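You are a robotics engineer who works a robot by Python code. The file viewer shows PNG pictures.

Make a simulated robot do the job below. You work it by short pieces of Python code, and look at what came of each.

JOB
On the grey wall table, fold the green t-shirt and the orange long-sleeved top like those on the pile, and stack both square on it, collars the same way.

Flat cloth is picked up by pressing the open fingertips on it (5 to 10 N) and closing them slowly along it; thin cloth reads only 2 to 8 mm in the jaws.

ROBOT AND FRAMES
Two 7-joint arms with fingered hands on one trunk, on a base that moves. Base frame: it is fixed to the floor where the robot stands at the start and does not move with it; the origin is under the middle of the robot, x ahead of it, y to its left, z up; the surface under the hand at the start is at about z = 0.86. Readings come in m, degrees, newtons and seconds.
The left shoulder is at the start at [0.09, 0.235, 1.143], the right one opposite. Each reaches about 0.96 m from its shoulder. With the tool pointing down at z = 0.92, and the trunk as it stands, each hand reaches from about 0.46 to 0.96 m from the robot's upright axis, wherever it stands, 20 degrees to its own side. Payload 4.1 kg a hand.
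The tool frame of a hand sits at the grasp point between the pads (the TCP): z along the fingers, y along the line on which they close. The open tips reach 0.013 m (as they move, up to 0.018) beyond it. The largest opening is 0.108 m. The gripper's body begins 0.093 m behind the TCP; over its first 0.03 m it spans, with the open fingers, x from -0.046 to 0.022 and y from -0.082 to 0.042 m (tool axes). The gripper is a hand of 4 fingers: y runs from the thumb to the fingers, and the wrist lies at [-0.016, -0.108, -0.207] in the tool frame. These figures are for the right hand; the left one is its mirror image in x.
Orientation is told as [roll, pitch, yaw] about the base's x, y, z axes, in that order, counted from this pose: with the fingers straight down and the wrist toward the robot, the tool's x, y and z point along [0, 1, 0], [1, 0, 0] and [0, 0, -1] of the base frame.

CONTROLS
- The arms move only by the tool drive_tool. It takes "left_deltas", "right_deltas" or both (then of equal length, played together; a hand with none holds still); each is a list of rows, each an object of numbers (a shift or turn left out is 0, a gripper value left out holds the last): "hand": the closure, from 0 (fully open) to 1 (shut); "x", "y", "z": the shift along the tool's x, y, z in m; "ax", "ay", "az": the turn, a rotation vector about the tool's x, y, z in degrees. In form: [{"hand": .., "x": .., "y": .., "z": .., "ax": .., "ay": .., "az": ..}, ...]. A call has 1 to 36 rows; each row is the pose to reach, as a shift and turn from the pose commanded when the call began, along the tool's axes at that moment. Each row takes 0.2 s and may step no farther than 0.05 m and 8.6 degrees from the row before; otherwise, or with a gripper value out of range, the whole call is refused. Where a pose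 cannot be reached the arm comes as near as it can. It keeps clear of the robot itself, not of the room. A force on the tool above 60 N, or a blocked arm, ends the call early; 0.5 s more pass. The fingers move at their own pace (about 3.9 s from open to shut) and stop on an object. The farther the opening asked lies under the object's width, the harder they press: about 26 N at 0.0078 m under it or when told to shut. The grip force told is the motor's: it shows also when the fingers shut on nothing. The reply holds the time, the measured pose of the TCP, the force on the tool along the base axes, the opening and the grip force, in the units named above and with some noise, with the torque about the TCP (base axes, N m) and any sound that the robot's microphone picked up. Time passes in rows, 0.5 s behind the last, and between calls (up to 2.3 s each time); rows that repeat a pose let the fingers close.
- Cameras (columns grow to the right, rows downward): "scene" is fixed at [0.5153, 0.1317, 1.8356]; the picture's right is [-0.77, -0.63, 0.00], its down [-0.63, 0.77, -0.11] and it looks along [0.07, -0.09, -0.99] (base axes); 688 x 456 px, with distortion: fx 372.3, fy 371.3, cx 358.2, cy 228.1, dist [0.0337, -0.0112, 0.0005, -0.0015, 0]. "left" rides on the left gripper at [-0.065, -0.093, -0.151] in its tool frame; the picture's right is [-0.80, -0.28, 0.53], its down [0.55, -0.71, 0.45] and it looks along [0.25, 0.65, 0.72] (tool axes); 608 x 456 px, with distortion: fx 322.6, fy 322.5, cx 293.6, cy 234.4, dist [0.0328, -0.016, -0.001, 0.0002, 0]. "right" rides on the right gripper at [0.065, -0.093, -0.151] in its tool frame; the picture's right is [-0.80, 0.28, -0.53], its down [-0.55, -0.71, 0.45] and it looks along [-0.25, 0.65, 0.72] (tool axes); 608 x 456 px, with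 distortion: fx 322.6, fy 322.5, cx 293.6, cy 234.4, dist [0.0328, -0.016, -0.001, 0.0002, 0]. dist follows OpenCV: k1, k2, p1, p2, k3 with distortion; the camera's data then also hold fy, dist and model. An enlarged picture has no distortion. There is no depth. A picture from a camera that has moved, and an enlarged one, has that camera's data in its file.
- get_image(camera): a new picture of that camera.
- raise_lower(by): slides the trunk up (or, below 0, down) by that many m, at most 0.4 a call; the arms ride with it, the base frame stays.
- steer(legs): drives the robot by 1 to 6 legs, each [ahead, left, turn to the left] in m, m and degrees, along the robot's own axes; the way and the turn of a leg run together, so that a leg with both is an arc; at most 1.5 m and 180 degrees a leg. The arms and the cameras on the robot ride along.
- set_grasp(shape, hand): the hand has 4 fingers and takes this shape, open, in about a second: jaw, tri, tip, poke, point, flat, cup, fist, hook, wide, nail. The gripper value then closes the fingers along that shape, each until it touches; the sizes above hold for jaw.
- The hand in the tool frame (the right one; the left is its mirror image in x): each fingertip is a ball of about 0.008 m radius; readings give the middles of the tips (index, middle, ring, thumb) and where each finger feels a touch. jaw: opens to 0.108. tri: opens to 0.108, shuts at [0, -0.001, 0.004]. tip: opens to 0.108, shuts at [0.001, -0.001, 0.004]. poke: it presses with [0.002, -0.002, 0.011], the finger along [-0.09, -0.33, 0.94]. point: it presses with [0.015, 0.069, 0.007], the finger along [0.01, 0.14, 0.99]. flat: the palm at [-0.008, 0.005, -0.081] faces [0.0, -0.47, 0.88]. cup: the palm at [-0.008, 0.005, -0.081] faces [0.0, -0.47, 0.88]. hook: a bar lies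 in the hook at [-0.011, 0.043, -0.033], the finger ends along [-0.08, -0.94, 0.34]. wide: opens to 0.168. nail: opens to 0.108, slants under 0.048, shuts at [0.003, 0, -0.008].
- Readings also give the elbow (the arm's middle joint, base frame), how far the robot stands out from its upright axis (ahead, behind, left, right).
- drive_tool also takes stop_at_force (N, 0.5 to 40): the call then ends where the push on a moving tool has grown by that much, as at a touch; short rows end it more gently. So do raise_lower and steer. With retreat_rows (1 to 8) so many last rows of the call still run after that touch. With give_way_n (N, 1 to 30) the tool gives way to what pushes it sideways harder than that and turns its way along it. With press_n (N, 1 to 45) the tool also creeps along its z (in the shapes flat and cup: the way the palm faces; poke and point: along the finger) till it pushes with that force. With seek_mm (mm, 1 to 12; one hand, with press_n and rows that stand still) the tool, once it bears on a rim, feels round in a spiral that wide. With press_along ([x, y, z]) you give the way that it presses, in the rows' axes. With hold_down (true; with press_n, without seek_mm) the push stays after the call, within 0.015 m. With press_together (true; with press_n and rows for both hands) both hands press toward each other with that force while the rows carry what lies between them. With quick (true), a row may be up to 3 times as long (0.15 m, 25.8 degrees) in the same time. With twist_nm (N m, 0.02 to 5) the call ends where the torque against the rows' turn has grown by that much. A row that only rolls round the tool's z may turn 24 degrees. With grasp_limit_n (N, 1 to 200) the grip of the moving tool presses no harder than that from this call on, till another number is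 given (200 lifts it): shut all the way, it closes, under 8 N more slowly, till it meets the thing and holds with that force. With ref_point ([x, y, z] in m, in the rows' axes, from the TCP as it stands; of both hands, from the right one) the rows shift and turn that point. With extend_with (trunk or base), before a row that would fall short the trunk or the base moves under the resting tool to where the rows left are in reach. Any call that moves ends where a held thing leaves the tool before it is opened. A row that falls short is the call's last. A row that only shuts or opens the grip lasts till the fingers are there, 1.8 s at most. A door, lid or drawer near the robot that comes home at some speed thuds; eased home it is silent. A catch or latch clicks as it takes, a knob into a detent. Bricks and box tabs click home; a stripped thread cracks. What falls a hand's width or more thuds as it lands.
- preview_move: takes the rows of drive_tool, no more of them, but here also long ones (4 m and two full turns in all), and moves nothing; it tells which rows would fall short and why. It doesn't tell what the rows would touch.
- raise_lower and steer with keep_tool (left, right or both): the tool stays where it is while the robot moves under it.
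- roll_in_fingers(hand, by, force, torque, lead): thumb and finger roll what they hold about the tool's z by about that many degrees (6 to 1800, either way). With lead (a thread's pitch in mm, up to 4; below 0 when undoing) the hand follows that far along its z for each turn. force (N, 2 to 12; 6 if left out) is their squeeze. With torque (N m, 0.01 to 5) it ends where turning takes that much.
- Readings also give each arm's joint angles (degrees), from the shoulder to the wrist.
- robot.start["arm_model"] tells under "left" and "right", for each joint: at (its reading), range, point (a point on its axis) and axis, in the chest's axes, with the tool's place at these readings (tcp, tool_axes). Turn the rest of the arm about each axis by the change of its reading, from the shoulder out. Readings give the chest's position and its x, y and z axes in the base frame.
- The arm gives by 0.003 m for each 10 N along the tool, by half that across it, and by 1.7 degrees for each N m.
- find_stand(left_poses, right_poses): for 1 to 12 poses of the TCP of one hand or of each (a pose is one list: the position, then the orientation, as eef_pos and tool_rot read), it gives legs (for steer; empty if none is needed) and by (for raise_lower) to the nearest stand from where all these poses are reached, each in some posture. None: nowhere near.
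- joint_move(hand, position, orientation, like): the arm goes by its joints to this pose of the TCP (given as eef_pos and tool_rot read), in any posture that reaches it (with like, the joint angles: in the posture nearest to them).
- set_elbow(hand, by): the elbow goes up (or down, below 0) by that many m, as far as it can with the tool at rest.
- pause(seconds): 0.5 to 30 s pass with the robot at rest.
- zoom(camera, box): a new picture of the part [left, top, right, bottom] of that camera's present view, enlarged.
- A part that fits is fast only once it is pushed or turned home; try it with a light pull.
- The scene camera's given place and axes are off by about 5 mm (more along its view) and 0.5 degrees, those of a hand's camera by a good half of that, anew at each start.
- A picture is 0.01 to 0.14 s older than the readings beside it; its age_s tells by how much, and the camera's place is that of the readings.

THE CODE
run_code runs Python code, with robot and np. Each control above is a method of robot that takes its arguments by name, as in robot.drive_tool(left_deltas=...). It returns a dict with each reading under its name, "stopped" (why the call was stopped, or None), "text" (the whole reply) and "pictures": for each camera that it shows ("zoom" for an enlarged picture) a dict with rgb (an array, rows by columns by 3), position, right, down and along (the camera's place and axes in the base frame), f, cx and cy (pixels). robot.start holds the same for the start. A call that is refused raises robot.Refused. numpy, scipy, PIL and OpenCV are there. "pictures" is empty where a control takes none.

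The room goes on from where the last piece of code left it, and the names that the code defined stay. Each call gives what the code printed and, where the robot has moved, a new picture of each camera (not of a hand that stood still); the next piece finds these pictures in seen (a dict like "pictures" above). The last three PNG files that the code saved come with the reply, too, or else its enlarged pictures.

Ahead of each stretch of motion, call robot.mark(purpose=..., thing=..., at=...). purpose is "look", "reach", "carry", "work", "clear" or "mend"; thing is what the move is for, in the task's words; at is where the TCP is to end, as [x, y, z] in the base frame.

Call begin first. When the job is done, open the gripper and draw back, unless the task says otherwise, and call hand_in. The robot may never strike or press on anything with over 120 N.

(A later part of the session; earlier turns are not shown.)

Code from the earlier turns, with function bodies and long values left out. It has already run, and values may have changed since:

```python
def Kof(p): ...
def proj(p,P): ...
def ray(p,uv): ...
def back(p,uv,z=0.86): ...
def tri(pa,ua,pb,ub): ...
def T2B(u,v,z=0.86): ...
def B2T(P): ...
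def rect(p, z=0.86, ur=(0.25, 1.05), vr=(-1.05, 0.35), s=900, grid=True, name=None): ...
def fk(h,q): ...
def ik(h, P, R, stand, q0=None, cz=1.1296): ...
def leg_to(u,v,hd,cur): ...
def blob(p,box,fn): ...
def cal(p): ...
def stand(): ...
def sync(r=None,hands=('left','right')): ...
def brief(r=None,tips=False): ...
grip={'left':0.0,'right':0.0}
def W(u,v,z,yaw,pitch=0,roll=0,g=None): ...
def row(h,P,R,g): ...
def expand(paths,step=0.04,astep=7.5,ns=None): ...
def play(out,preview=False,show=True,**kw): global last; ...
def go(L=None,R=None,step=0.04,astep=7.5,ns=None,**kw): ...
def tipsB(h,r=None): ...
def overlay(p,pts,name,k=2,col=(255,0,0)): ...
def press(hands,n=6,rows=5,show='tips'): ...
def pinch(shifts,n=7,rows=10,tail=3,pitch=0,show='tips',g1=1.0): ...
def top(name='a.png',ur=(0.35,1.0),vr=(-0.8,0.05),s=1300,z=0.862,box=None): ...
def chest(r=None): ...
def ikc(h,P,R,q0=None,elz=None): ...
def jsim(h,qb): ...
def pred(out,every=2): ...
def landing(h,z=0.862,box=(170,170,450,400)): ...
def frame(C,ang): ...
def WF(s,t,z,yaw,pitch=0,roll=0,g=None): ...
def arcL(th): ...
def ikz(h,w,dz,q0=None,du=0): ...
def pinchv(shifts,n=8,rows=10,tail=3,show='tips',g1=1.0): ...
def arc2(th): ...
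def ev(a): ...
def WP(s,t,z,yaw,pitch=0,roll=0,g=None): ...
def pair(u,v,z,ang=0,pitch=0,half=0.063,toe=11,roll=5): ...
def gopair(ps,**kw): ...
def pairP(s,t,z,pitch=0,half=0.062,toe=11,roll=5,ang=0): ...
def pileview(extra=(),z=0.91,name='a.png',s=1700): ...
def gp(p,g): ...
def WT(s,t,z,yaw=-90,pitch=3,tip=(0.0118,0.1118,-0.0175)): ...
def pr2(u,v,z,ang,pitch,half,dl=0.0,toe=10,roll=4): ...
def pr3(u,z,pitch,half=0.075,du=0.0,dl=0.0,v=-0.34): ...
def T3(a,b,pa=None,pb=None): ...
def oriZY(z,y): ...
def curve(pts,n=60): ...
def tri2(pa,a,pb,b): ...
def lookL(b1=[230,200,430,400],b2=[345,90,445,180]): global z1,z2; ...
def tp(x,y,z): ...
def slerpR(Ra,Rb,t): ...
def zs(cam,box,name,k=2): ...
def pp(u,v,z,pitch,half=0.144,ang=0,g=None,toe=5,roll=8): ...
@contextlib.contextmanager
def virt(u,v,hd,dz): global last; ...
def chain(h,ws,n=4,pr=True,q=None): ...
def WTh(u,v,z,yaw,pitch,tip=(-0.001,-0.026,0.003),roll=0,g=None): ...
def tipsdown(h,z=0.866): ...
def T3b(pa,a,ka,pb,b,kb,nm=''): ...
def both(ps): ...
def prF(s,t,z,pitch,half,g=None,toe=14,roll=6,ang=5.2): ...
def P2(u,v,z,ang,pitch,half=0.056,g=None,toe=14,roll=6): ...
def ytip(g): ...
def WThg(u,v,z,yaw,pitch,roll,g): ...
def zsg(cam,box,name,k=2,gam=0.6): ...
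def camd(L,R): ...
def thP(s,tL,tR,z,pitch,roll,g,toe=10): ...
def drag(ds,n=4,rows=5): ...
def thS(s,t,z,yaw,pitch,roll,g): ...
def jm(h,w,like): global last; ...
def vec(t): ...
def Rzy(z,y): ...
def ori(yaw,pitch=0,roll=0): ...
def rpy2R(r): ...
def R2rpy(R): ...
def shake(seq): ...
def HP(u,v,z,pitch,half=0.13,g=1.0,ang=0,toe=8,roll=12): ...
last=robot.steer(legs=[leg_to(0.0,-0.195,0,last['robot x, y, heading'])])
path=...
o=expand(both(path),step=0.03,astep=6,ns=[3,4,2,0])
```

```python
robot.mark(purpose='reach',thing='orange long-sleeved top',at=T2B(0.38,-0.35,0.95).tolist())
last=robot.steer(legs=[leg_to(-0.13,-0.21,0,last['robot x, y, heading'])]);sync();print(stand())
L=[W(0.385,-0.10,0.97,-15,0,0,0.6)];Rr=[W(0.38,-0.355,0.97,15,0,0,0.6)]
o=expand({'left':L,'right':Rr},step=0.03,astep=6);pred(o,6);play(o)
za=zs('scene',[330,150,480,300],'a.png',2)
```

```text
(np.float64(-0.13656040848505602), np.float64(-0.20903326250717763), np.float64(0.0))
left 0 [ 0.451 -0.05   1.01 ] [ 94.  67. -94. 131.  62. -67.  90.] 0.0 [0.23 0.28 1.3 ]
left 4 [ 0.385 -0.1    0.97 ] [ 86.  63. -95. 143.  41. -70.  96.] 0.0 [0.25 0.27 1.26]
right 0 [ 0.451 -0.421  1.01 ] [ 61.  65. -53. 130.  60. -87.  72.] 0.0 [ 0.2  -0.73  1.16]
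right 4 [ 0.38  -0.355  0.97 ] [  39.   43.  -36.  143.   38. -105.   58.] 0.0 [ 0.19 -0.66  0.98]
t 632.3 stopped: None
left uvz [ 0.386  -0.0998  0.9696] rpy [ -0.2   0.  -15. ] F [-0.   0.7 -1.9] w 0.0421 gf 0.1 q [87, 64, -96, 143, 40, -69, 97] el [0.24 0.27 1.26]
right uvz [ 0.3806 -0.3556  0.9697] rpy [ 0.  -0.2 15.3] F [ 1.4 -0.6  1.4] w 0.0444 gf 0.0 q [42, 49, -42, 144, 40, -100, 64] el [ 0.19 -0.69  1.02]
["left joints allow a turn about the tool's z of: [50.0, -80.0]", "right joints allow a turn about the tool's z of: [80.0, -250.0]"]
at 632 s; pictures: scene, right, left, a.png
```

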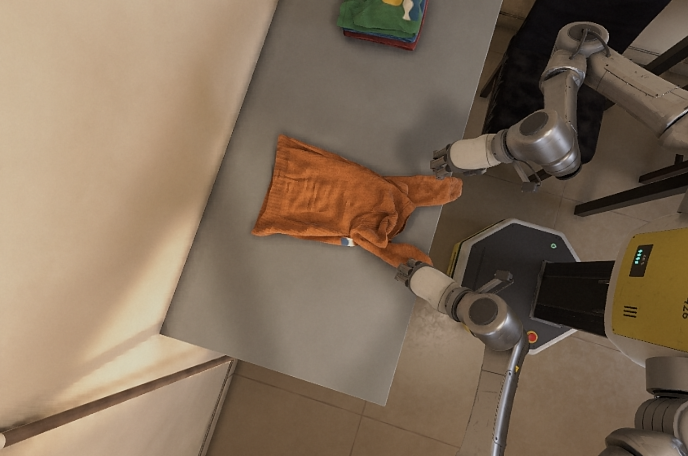

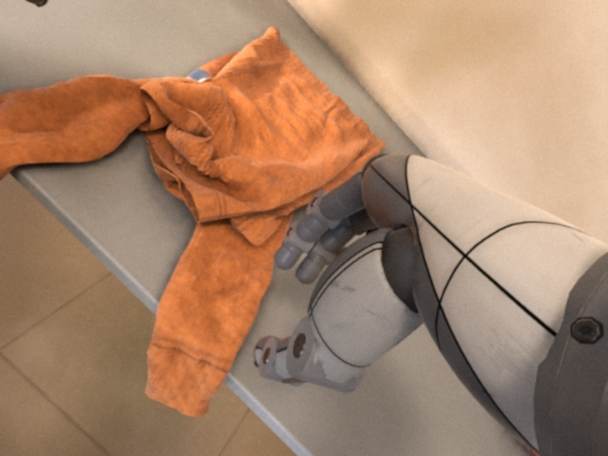

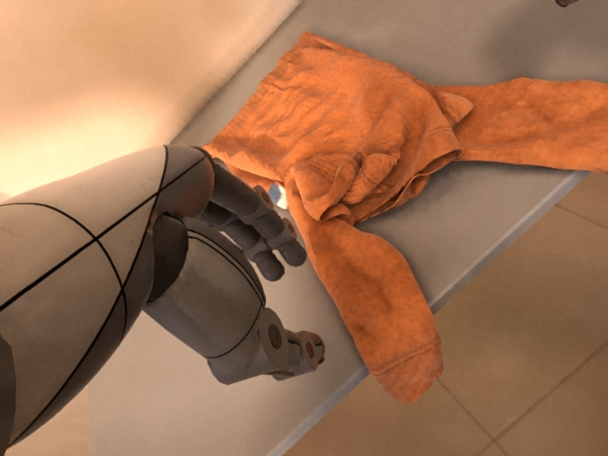

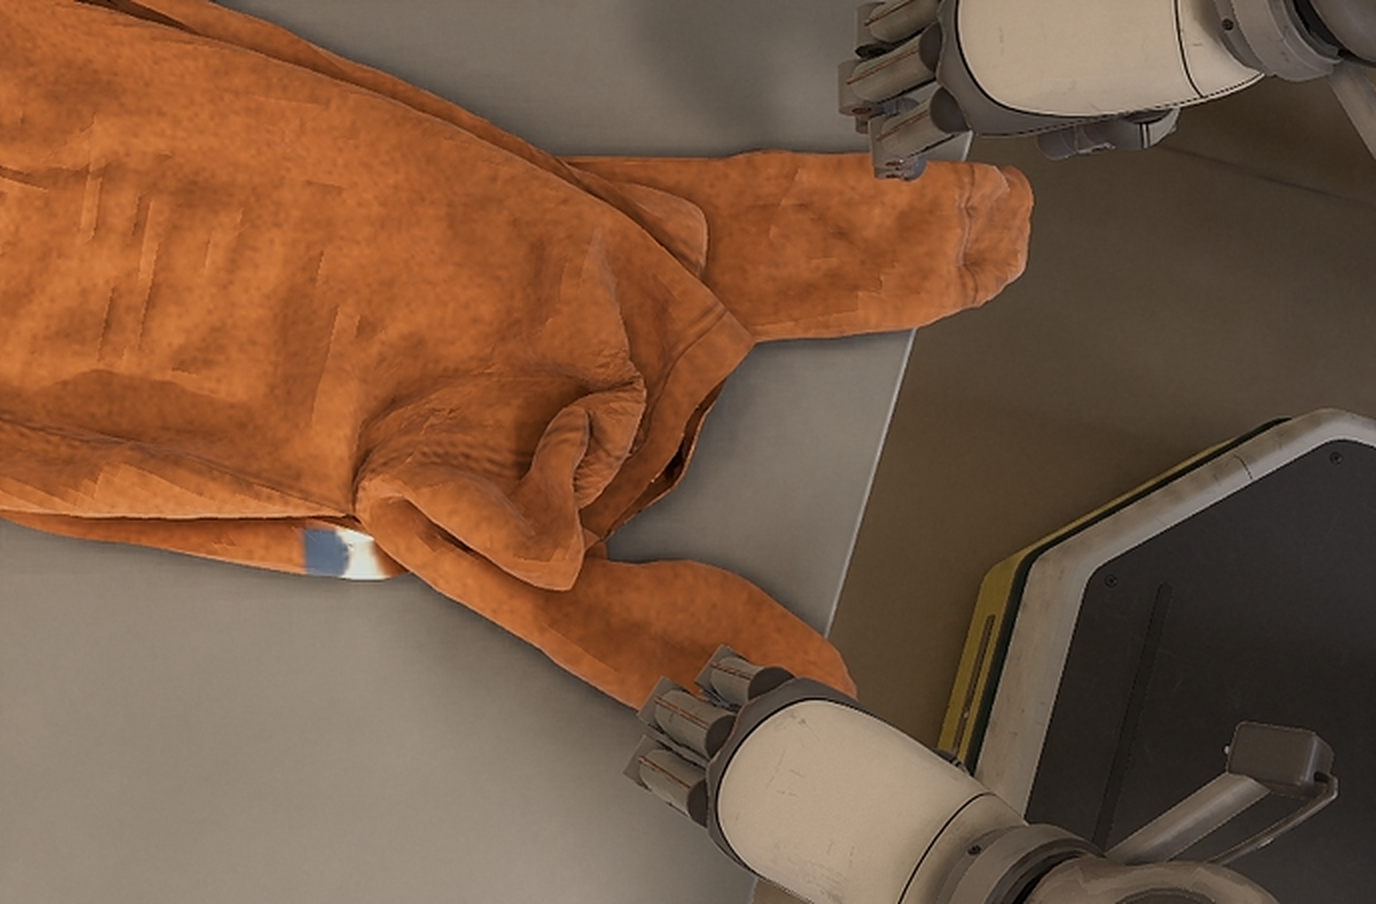

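```python
L=[W(0.398,-0.124,0.91,-12,2,0,0.66),W(0.399,-0.126,0.881,-12,2,0,0.66)];Rr=[W(0.397,-0.334,0.91,18,2,0,0.66),W(0.398,-0.332,0.881,18,2,0,0.66)]
print([round(camd(a,b),3) for a,b in zip(L,Rr)])
o=expand({'left':L,'right':Rr},step=0.02,astep=6);pred(o,6);play(o,show=False)
press(('left','right'),7,5,show=False)
pinch({'left':0.012,'right':0.012},n=8,rows=10)
```

```text
[np.float64(0.135), np.float64(0.131)]
left 0 [ 0.388 -0.106  0.955] [ 86.  61. -97. 141.  37. -70.  99.] 0.0 [0.25 0.27 1.25]
left 5 [ 0.399 -0.126  0.881] [  77.   53. -101.  134.   25.  -73.  104.] 0.0 [0.28 0.24 1.18]
right 0 [ 0.384 -0.35   0.955] [ 41.  48. -44. 142.  37. -97.  63.] 0.0 [ 0.19 -0.69  1.01]
right 5 [ 0.398 -0.332  0.881] [ 35.  45. -51. 135.  25. -87.  58.] 0.0 [ 0.16 -0.68  0.97]
t 638.7 stopped: None
left uvz [ 0.4123 -0.1283  0.8731] rpy [  0.   -2.2 -12.2] F [-2.3 -0.3  7.1] w 0.0075 gf 26.2 q [76, 52, -100, 132, 24, -71, 103] el [0.28 0.24 1.17]
   tips [[-0.0103, 0.0107, 0.0045], [0.0104, 0.0099, 0.0028], [0.0267, 0.0061, -0.0004], [-0.0018, -0.0031, 0.0006]] {}
right uvz [ 0.4094 -0.3269  0.8734] rpy [ 0.1 -2.4 18. ] F [-0.3  0.8  7.8] w 0.0032 gf 26.3 q [35, 44, -51, 133, 24, -86, 58] el [ 0.16 -0.67  0.96]
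   tips [[0.0052, 0.0115, 0.0039], [-0.01, 0.001, -0.0004], [-0.0261, 0.0039, 0.0009], [0.0045, 0.0051, -0.002]] {}
["left joints allow a turn about the tool's z of: [290.0, -80.0]", "right joints allow a turn about the tool's z of: [40.0, -250.0]"]
at 639 s; pictures: scene, right, left
```

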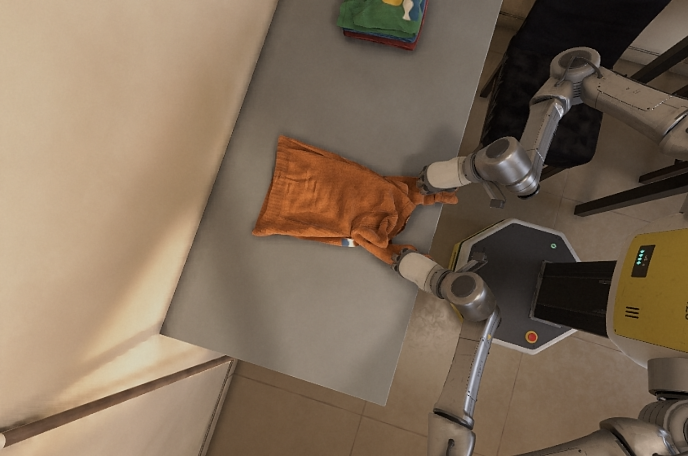

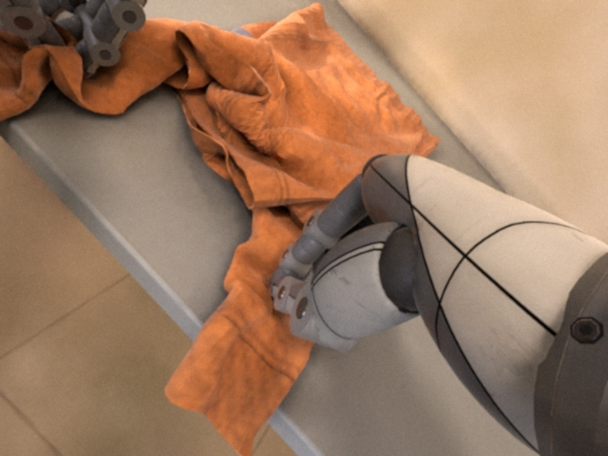

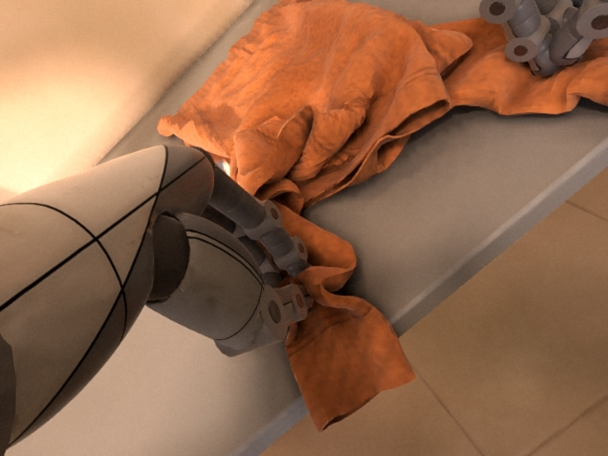

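```python
L=[W(0.412,-0.122,0.905,-15,2,0,1),W(0.42,-0.06,0.925,-32,2,0,1),W(0.46,0.02,0.93,-55,2,0,1),W(0.54,0.085,0.925,-82,2,0,1)]
Rr=[W(0.41,-0.332,0.90,20,2,0,1),W(0.425,-0.385,0.915,36,2,0,1),W(0.47,-0.46,0.92,58,2,0,1),W(0.545,-0.51,0.92,82,2,0,1)]
o=expand({'left':L,'right':Rr},step=0.02,astep=6);pred(o,4);r=play(o,preview=True)
```

```text
left 0 [ 0.412 -0.125  0.889] [ 77.  54. -99. 132.  27. -70. 101.] 0.0 [0.27 0.24 1.19]
left 4 [ 0.418 -0.075  0.92 ] [  81.   66. -101.  134.   31.  -51.   83.] 0.0 [0.22 0.3  1.23]
left 8 [ 0.444 -0.012  0.928] [  91.   74. -114.  126.   46.  -23.   52.] 0.0 [0.19 0.32 1.29]
left 12 [0.487 0.042 0.928] [ 77.  75. -86. 110. 106. -35. -22.] 0.0 [0.18 0.33 1.24]
left 16 [0.54  0.085 0.925] [ 71.  65. -72.  83. 125. -60. -60.] 0.0 [0.22 0.3  1.2 ]
right 0 [ 0.41  -0.329  0.887] [ 36.  45. -50. 133.  26. -86.  57.] 0.0 [ 0.17 -0.67  0.97]
right 4 [ 0.421 -0.372  0.911] [ 36.  54. -43. 133.  43. -74.  41.] 0.0 [ 0.15 -0.72  1.02]
right 8 [ 0.452 -0.43   0.918] [ 36.  62. -36. 123.  67. -63.   9.] 0.0 [ 0.14 -0.75  1.06]
right 12 [ 0.495 -0.477  0.92 ] [ 41.  59. -31. 105.  89. -69. -25.] 0.0 [ 0.16 -0.74  1.07]
right 16 [ 0.545 -0.51   0.92 ] [ 50.  53. -30.  82.  99. -83. -53.] 0.0 [ 0.21 -0.7   1.08]
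17 rows; every row is in reach
left fingertips at the last pose, as now bent (base frame): [[0.463, 0.269, 0.917], [0.479, 0.28, 0.918], [0.492, 0.293, 0.921], [0.462, 0.286, 0.921]]
right fingertips at the last pose, as now bent (base frame): [[0.694, -0.253, 0.912], [0.71, -0.262, 0.916], [0.724, -0.254, 0.915], [0.694, -0.26, 0.918]]
at 639 s; pictures: scene
```

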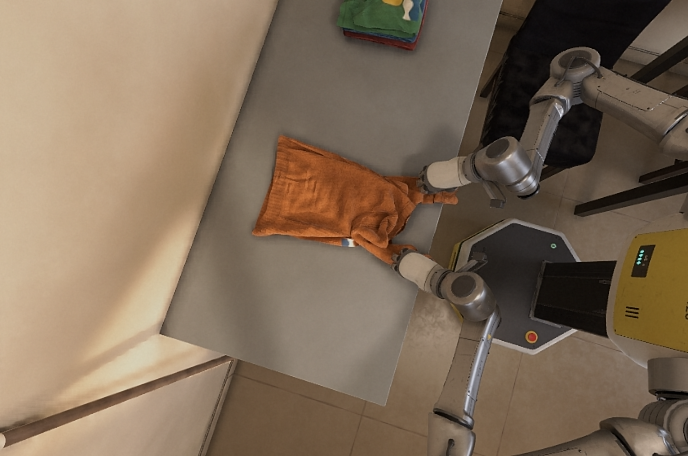

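```python
robot.mark(purpose='work',thing='orange long-sleeved top',at=L[-1][0].tolist())
play(o,show='tips')
pt=top('a.png',ur=(0.3,0.92),vr=(-0.66,0.24),s=1400,z=0.875)
```

```text
t 640.2 stopped: stopped in row 4 (right hand): the held thing left the tool; the commanded pose is now the measured one
left uvz [ 0.4138 -0.1062  0.9058] rpy [ -0.1  -1.8 -19.3] F [-1.3 -1.2  1.1] w 0.006 gf 25.7 q [78, 59, -98, 135, 28, -64, 94] el [0.25 0.27 1.21]
   tips [[-0.0103, 0.0107, 0.0045], [0.0083, 0.0101, 0.0037], [0.0267, 0.0061, -0.0004], [-0.0018, -0.0031, 0.0006]] {}
right uvz [ 0.4143 -0.347   0.9005] rpy [-0.1 -1.7 24.2] F [-0.2  0.3 -0.9] w 0.0 gf 2.7 q [36, 49, -47, 134, 33, -82, 51] el [ 0.16 -0.69  0.99]
   tips [[0.0093, 0.0107, 0.0047], [-0.0101, 0.0011, 0.0034], [-0.0274, 0.0038, -0.0003], [0.0035, -0.0008, 0.0019]] {}
["left joints allow a turn about the tool's z of: [70.0, -90.0]", "right joints allow a turn about the tool's z of: [100.0, -240.0]", 'stopped in row 4 (right hand): the held thing left the tool; the commanded pose is now the measured one']
at 640 s; pictures: scene, right, left, a.png
```

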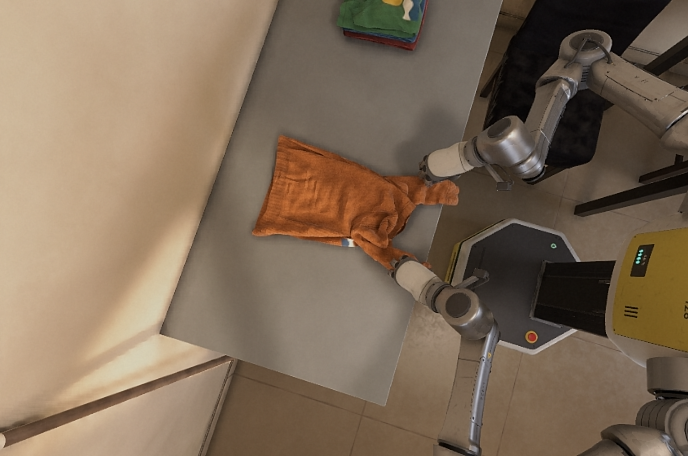

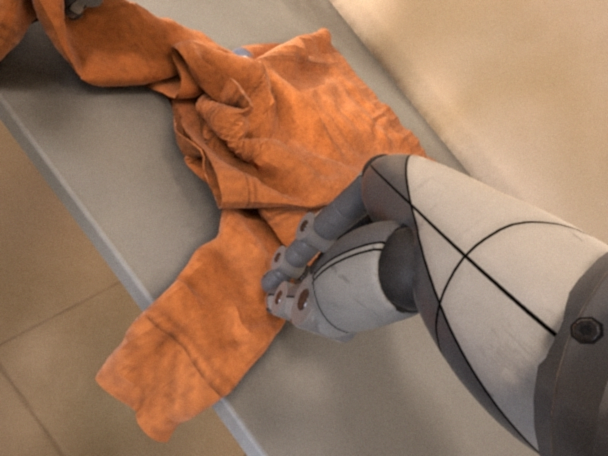

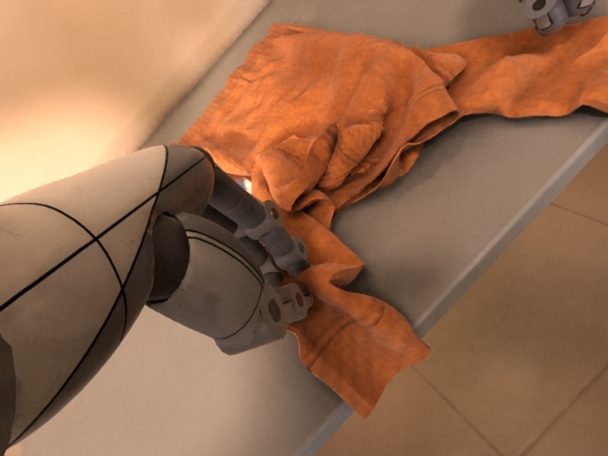

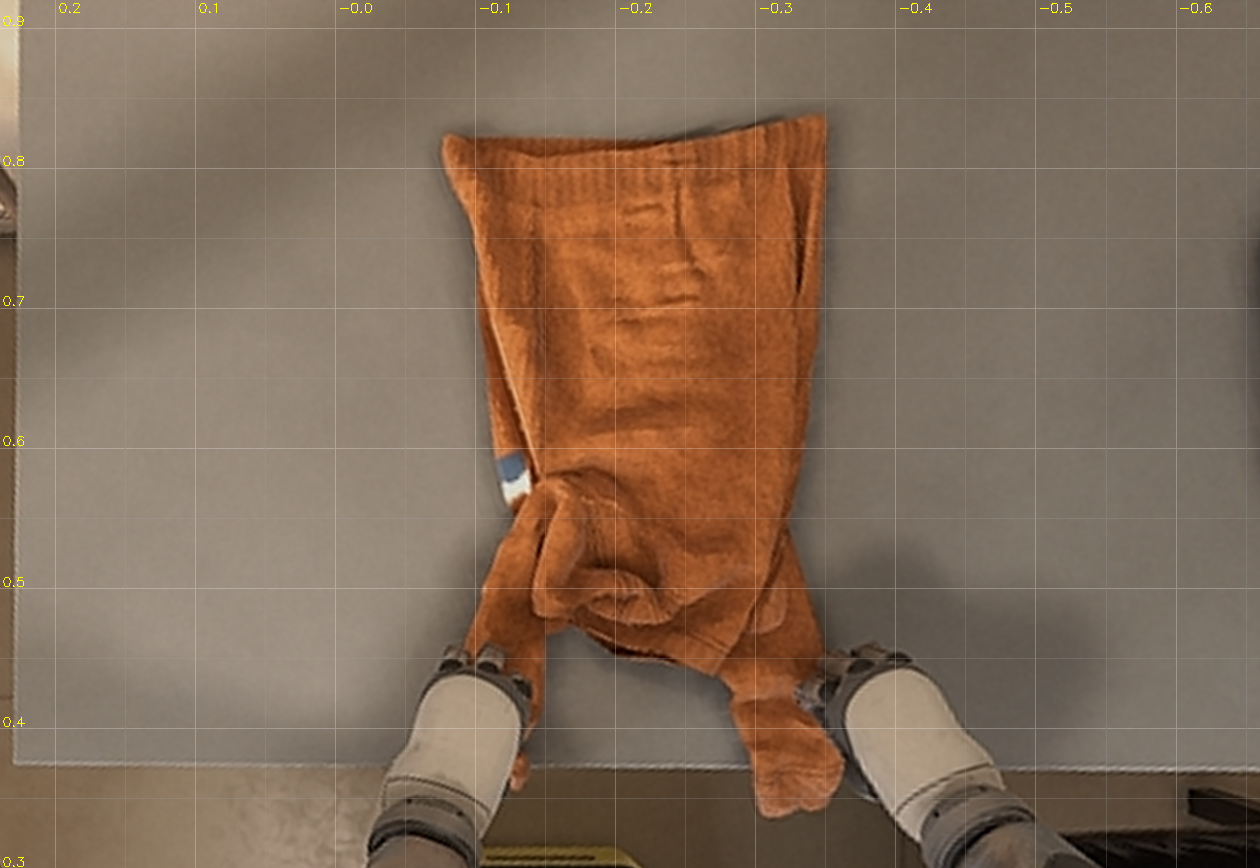

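```python
grip['right']=1.0
Rr=[W(0.42,-0.335,0.91,16,2,0,0.8),W(0.424,-0.319,0.905,10,2,0,0.62),W(0.424,-0.318,0.882,10,2,0,0.62)]
robot.mark(purpose='mend',thing='orange long-sleeved top',at=Rr[-1][0].tolist())
go(R=Rr,step=0.015,ns=[3,4,3],show=False)
press(('right',),7,5,show='tips')
zr=zs('right',[150,180,400,420],'a.png',1.5)
```

```text
t 644.4 stopped: None
left uvz [ 0.414  -0.1056  0.9061] rpy [ -0.1  -1.8 -19.3] F [-1.6 -1.4  0.4] w 0.0045 gf 25.8 q [78, 60, -98, 135, 28, -63, 94] el [0.25 0.27 1.21]
   tips [[-0.0026, 0.0121, 0.0059], [0.0107, 0.0086, 0.0046], [0.027, 0.0031, 0.0004], [-0.0018, -0.0031, 0.0006]] {}
right uvz [ 0.4239 -0.3176  0.877 ] rpy [ 0.1 -2.   9.9] F [ 0.2 -0.7  2.6] w 0.0381 gf 0.1 q [37, 40, -52, 130, 21, -92, 64] el [ 0.18 -0.64  0.96]
   tips [[0.0097, 0.0281, 0.0055], [-0.0096, 0.0277, 0.005], [-0.027, 0.0287, 0.0002], [-0.0022, -0.029, 0.0025]] {}
["right joints allow a turn about the tool's z of: [30.0, -250.0]"]
at 644 s; pictures: scene, right, a.png
```

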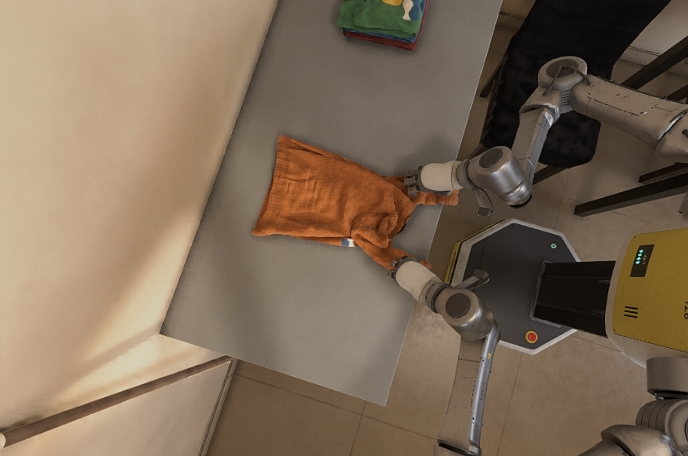

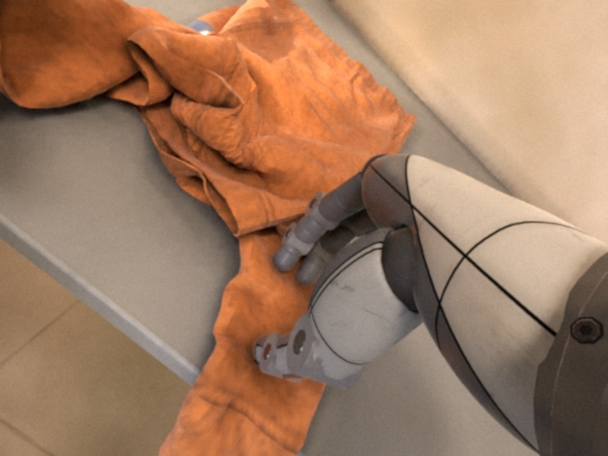

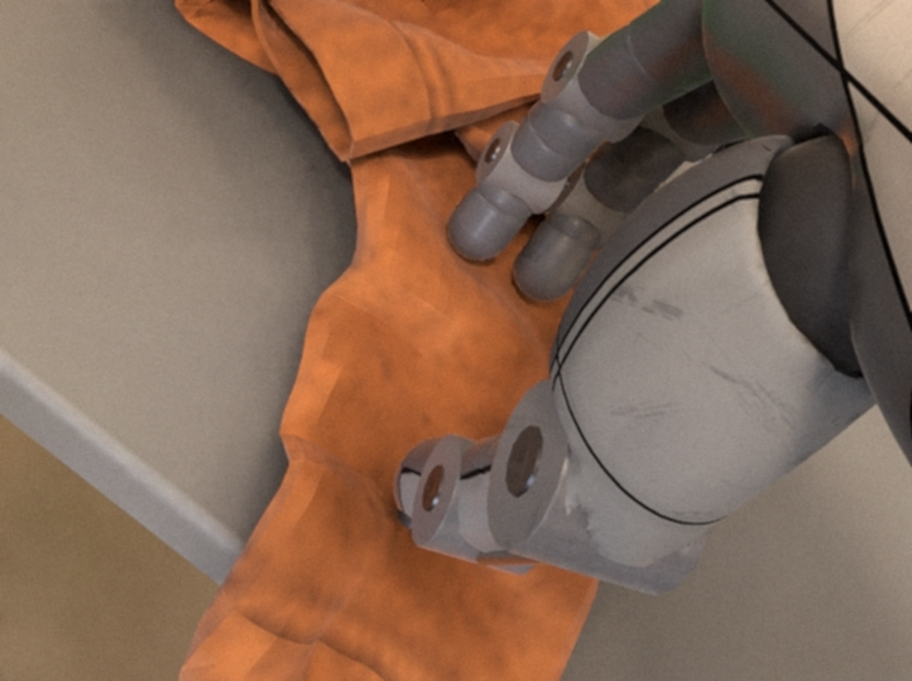

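```python
press(('right',),8,3,show=False)
pinch({'right':0.006},n=8,rows=12)
zr=zs('right',[150,180,400,420],'a.png',1.5)
```

```text
t 651.4 stopped: None
left uvz [ 0.4132 -0.1062  0.9061] rpy [ -0.1  -1.8 -19.3] F [-2.4 -0.2 -0.4] w 0.0045 gf 26.0 q [78, 59, -98, 135, 28, -64, 94] el [0.25 0.27 1.21]
   tips [[-0.0026, 0.0121, 0.0059], [0.0107, 0.0086, 0.0046], [0.027, 0.0031, 0.0004], [-0.0018, -0.0031, 0.0006]] {}
right uvz [ 0.4305 -0.3165  0.8726] rpy [ 0.2 -2.4  9.8] F [ 0.1 -0.9  9.3] w 0.0043 gf 25.8 q [37, 39, -52, 129, 20, -91, 64] el [ 0.18 -0.64  0.96]
   tips [[0.01, 0.0101, 0.0028], [-0.0096, 0.0077, 0.003], [-0.0277, 0.0062, 0.0019], [0.0024, -0.0021, 0.0]] {}
["right joints allow a turn about the tool's z of: [30.0, -250.0]"]
at 651 s; pictures: scene, right, a.png
```

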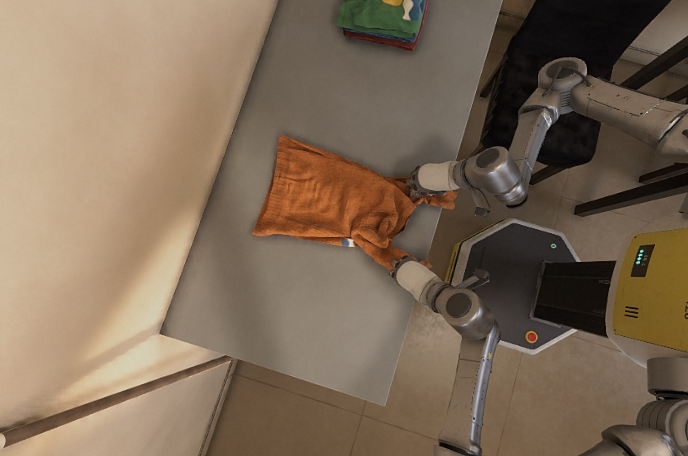

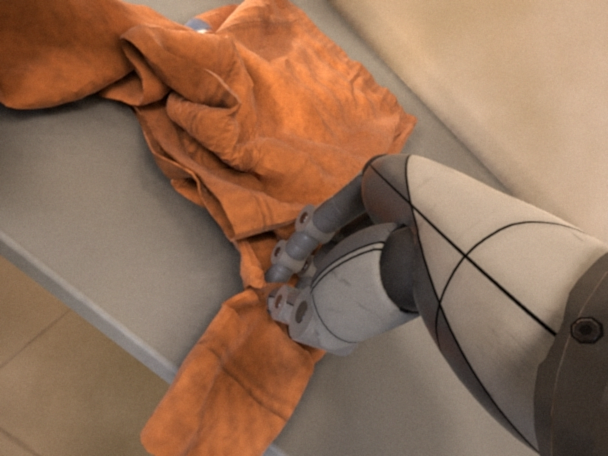

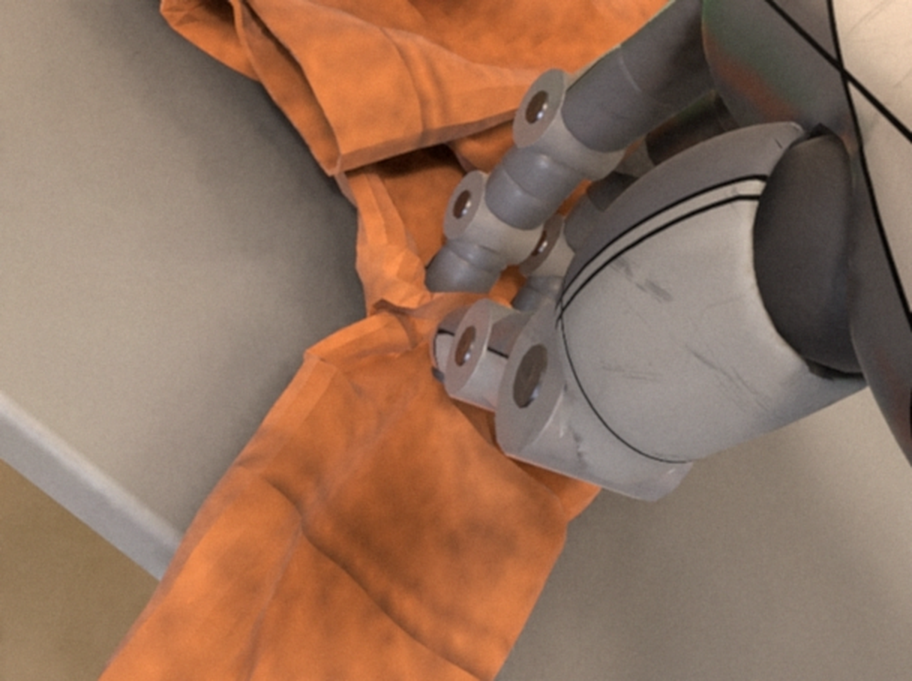

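```python
L=[W(0.416,-0.09,0.912,-24,2,0,1),W(0.425,-0.05,0.92,-35,2,0,1),W(0.46,0.02,0.925,-55,2,0,1),W(0.54,0.08,0.92,-80,2,0,1)]
Rr=[W(0.432,-0.322,0.895,13,2,0,1),W(0.44,-0.37,0.908,33,2,0,1),W(0.475,-0.435,0.912,57,2,0,1),W(0.545,-0.48,0.912,80,2,0,1)]
o=expand({'left':L,'right':Rr},step=0.02,astep=6)
robot.mark(purpose='work',thing='orange long-sleeved top',at=L[-1][0].tolist())
play(o,show='tips')
pt=top('a.png',ur=(0.3,0.92),vr=(-0.66,0.24),s=1400,z=0.875)
```

```text
t 655.5 stopped: None
left uvz [0.5396 0.0802 0.9206] rpy [ -0.2  -1.7 -80. ] F [-1.1  0.2 -0.7] w 0.0045 gf 25.8 q [82, 67, -89, 85, 135, -52, -63] el [0.23 0.3  1.25]
   tips [[-0.0027, 0.0124, 0.0048], [0.0107, 0.0086, 0.0046], [0.027, 0.0031, 0.0004], [-0.0026, -0.0021, 0.0001]] {}
right uvz [ 0.5447 -0.4799  0.9087] rpy [ 0.4 -1.7 80.3] F [ 1.3 -0.4 -0.8] w 0.0018 gf 26.4 q [52, 55, -39, 87, 101, -74, -48] el [ 0.21 -0.71  1.09]
   tips [[0.0013, 0.0133, 0.005], [-0.0105, 0.0063, 0.0034], [-0.0274, 0.0049, 0.0011], [0.0019, 0.0012, 0.0003]] {}
["left joints allow a turn about the tool's z of: [130.0, -30.0]", "right joints allow a turn about the tool's z of: [200.0, -130.0]"]
at 656 s; pictures: scene, right, left, a.png
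```

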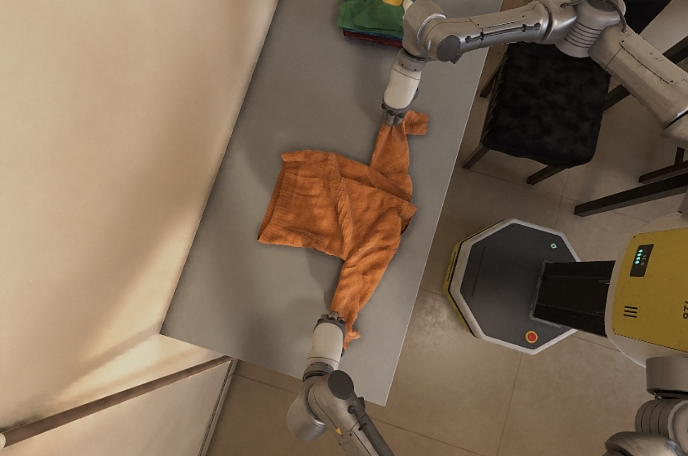

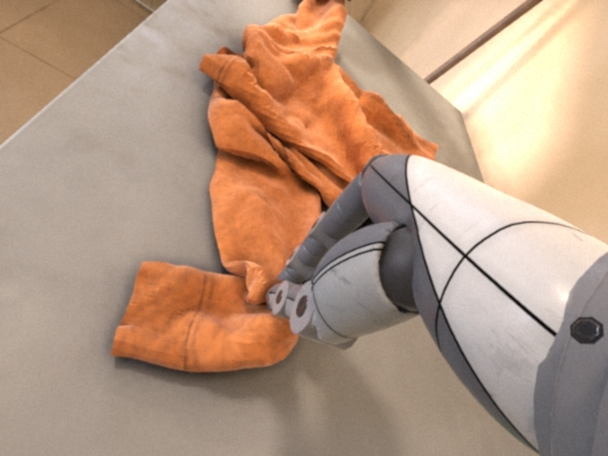

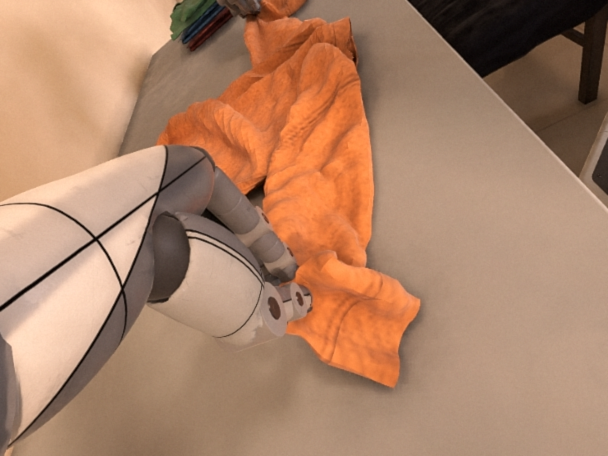

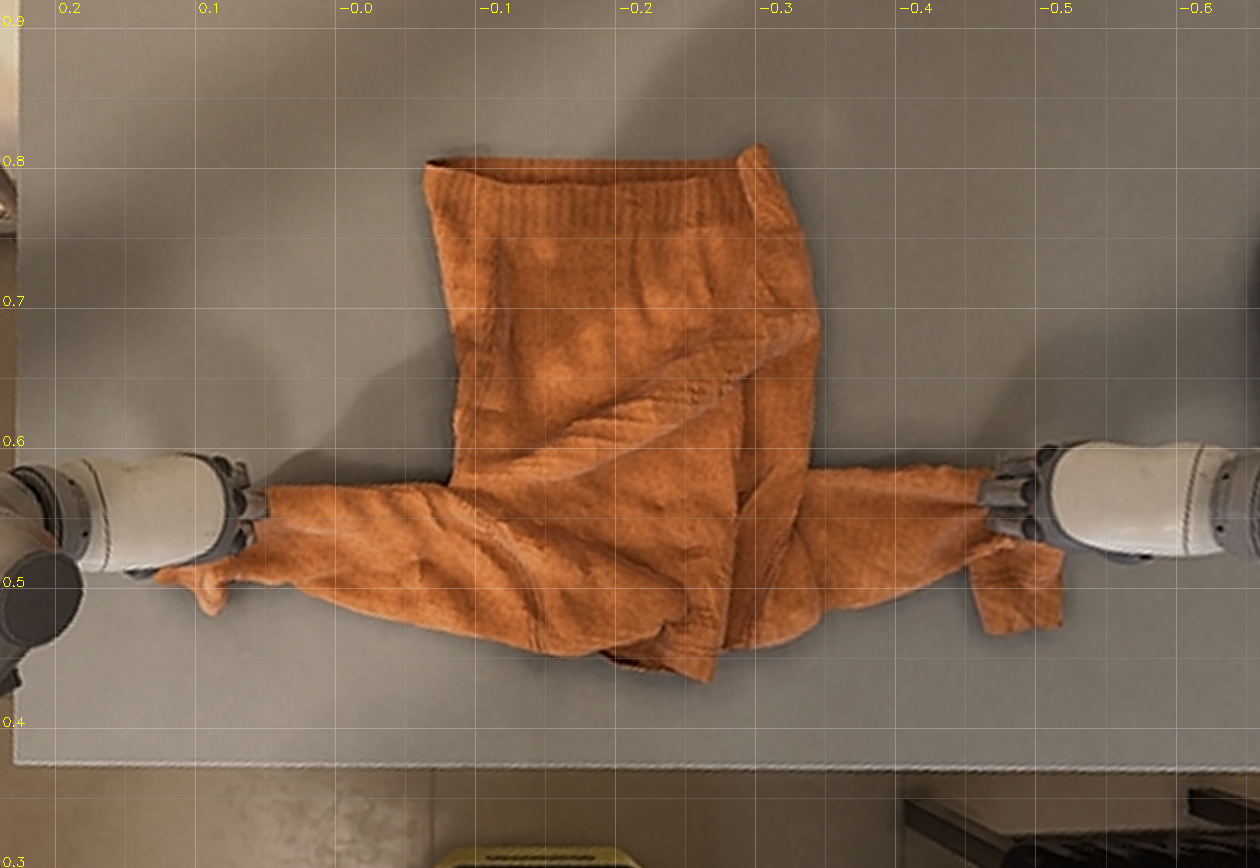

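```python
L=[W(0.565,0.115,0.915,-88,2,0,1)];Rr=[W(0.565,-0.52,0.91,88,2,0,1)]
go(L=L,R=Rr,step=0.008,astep=6,show='tips')
pt=top('a.png',ur=(0.3,0.92),vr=(-0.66,0.24),s=1400,z=0.875)
```

```text
t 657.5 stopped: None
left uvz [0.5648 0.1145 0.915 ] rpy [ -0.1  -2.1 -87.6] F [-0.8  0.4 -1.1] w 0.0045 gf 26.2 q [78, 62, -83, 69, 137, -66, -77] el [0.25 0.28 1.22]
   tips [[-0.0027, 0.0124, 0.0048], [0.0107, 0.0086, 0.0046], [0.027, 0.0031, 0.0004], [-0.0026, -0.0021, 0.0001]] {}
right uvz [ 0.5655 -0.5194  0.9069] rpy [ 0.6 -1.8 88.4] F [ 1.1  1.1 -0.4] w 0.0019 gf 25.4 q [56, 52, -38, 72, 105, -84, -64] el [ 0.24 -0.69  1.1 ]
   tips [[0.0013, 0.0133, 0.005], [-0.0105, 0.0063, 0.0034], [-0.0274, 0.0049, 0.0011], [0.0019, 0.0012, 0.0003]] {}
["left joints allow a turn about the tool's z of: [60.0, -50.0]", "right joints allow a turn about the tool's z of: [220.0, -60.0]"]
at 658 s; pictures: scene, right, left, a.png
```

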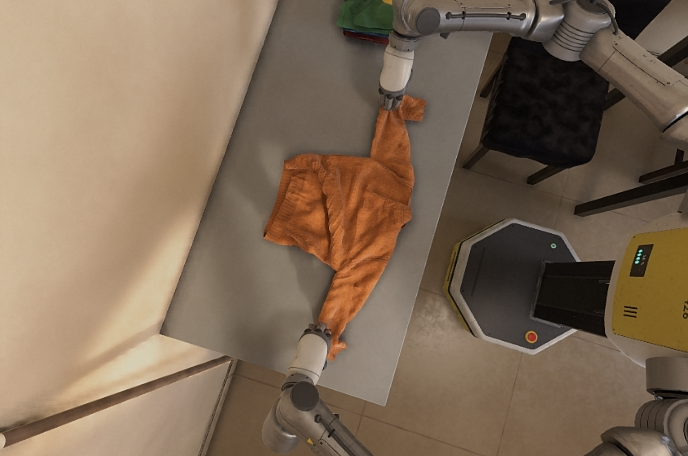

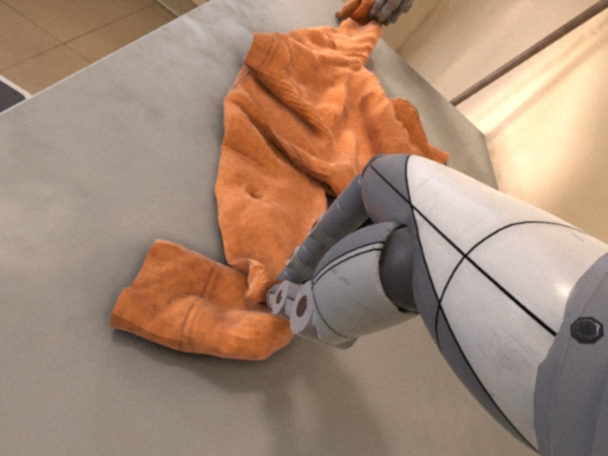

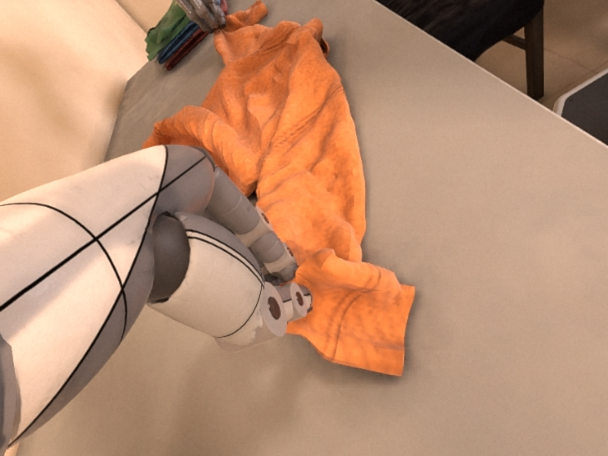

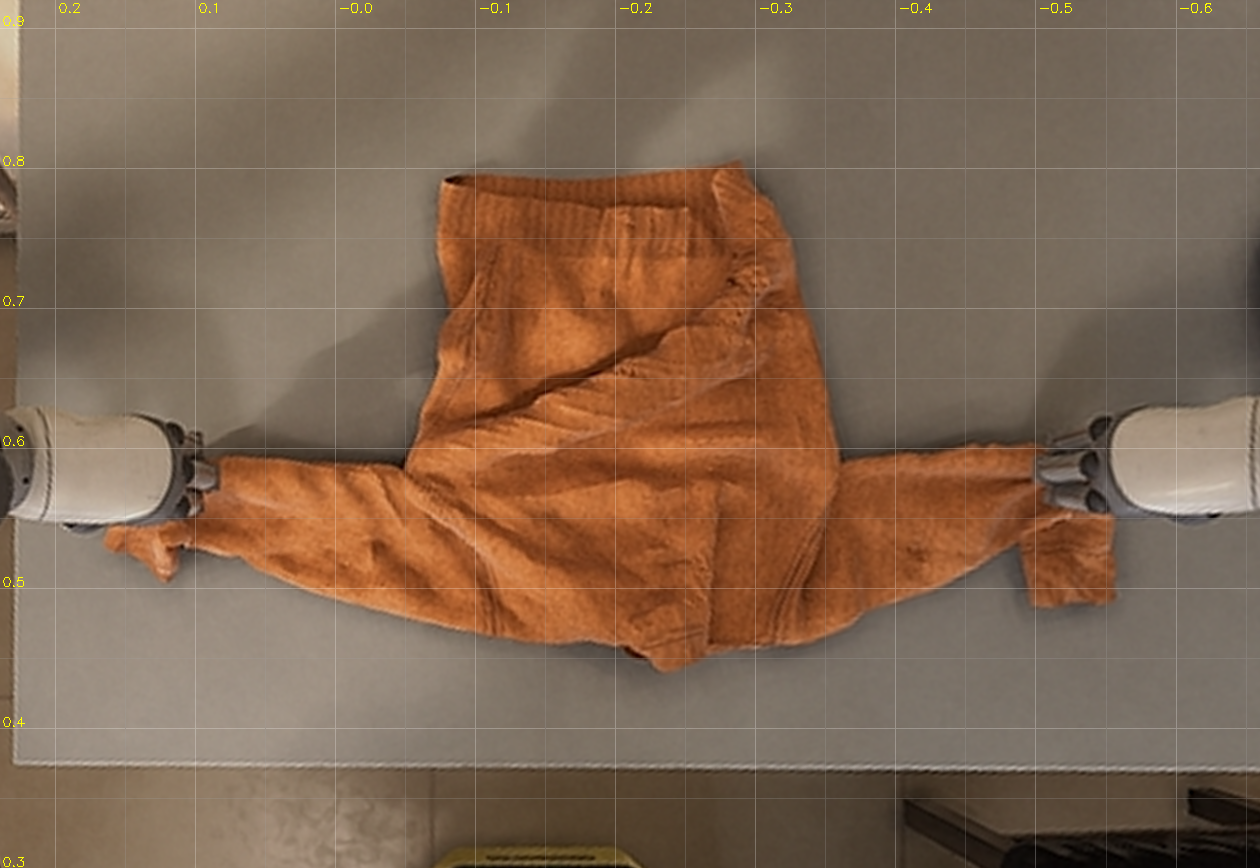

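```python
L=[W(0.568,0.117,0.888,-88,2,0,1),W(0.568,0.125,0.888,-88,2,0,0.66),W(0.565,0.12,0.945,-80,2,0,0.62),W(0.50,-0.02,0.985,-40,0,0,0.62),W(0.485,-0.085,0.975,-12,0,0,0.64)]
Rr=[W(0.568,-0.521,0.887,88,2,0,1),W(0.568,-0.529,0.887,88,2,0,0.66),W(0.565,-0.52,0.945,80,2,0,0.62),W(0.50,-0.40,0.985,40,0,0,0.62),W(0.48,-0.335,0.975,12,0,0,0.64)]
o=expand({'left':L,'right':Rr},step=0.03,astep=7,ns=[2,6,2,0,0]);pred(o,6)
robot.mark(purpose='reach',thing='orange long-sleeved top',at=L[-1][0].tolist())
play(o)
pt=top('a.png',ur=(0.3,0.92),vr=(-0.66,0.24),s=1400,z=0.875)
```

```text
left 0 [0.566 0.116 0.902] [ 77.  60. -82.  66. 137. -66. -79.] 0.0 [0.25 0.27 1.21]
left 6 [0.568 0.124 0.888] [ 76.  59. -82.  64. 137. -67. -81.] 0.0 [0.26 0.27 1.2 ]
left 12 [0.532 0.05  0.965] [ 92.  71. -98. 102. 119. -35. -26.] 0.0 [0.21 0.3  1.29]
left 18 [ 0.491 -0.059  0.979] [ 83.  66. -89. 124.  52. -53.  69.] 0.0 [0.23 0.29 1.25]
left 20 [ 0.485 -0.085  0.975] [ 84.  61. -89. 126.  48. -65.  85.] 0.0 [0.26 0.27 1.24]
right 0 [ 0.566 -0.521  0.899] [ 56.  51. -39.  70. 105. -83. -66.] 0.0 [ 0.24 -0.68  1.1 ]
right 6 [ 0.568 -0.528  0.887] [ 55.  51. -39.  68. 104. -83. -68.] 0.0 [ 0.24 -0.68  1.09]
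right 12 [ 0.533 -0.46   0.965] [ 49.  58. -33. 102.  86. -71. -16.] 0.0 [ 0.2  -0.72  1.09]
right 18 [ 0.488 -0.361  0.979] [ 47.  47. -38. 123.  48. -87.  44.] 0.0 [ 0.22 -0.67  1.04]
right 20 [ 0.48  -0.335  0.975] [ 49.  41. -42. 125.  39. -96.  57.] 0.0 [ 0.24 -0.64  1.02]
t 662.2 stopped: None
left uvz [ 0.4852 -0.0855  0.9761] rpy [ -0.    0.1 -11.9] F [-1.3  1.8 -0.3] w 0.0401 gf 0.1 q [99, 61, -109, 126, 46, -54, 95] el [0.25 0.24 1.32]
right uvz [ 0.4808 -0.3351  0.9719] rpy [ 0.   0.5 12. ] F [ 0.9 -0.3 -0.7] w 0.0389 gf 0.1 q [55, 49, -52, 126, 44, -88, 65] el [ 0.24 -0.67  1.08]
["left joints allow a turn about the tool's z of: [40.0, -100.0]", "right joints allow a turn about the tool's z of: [100.0, -230.0]"]
at 662 s; pictures: scene, right, left, a.png
```

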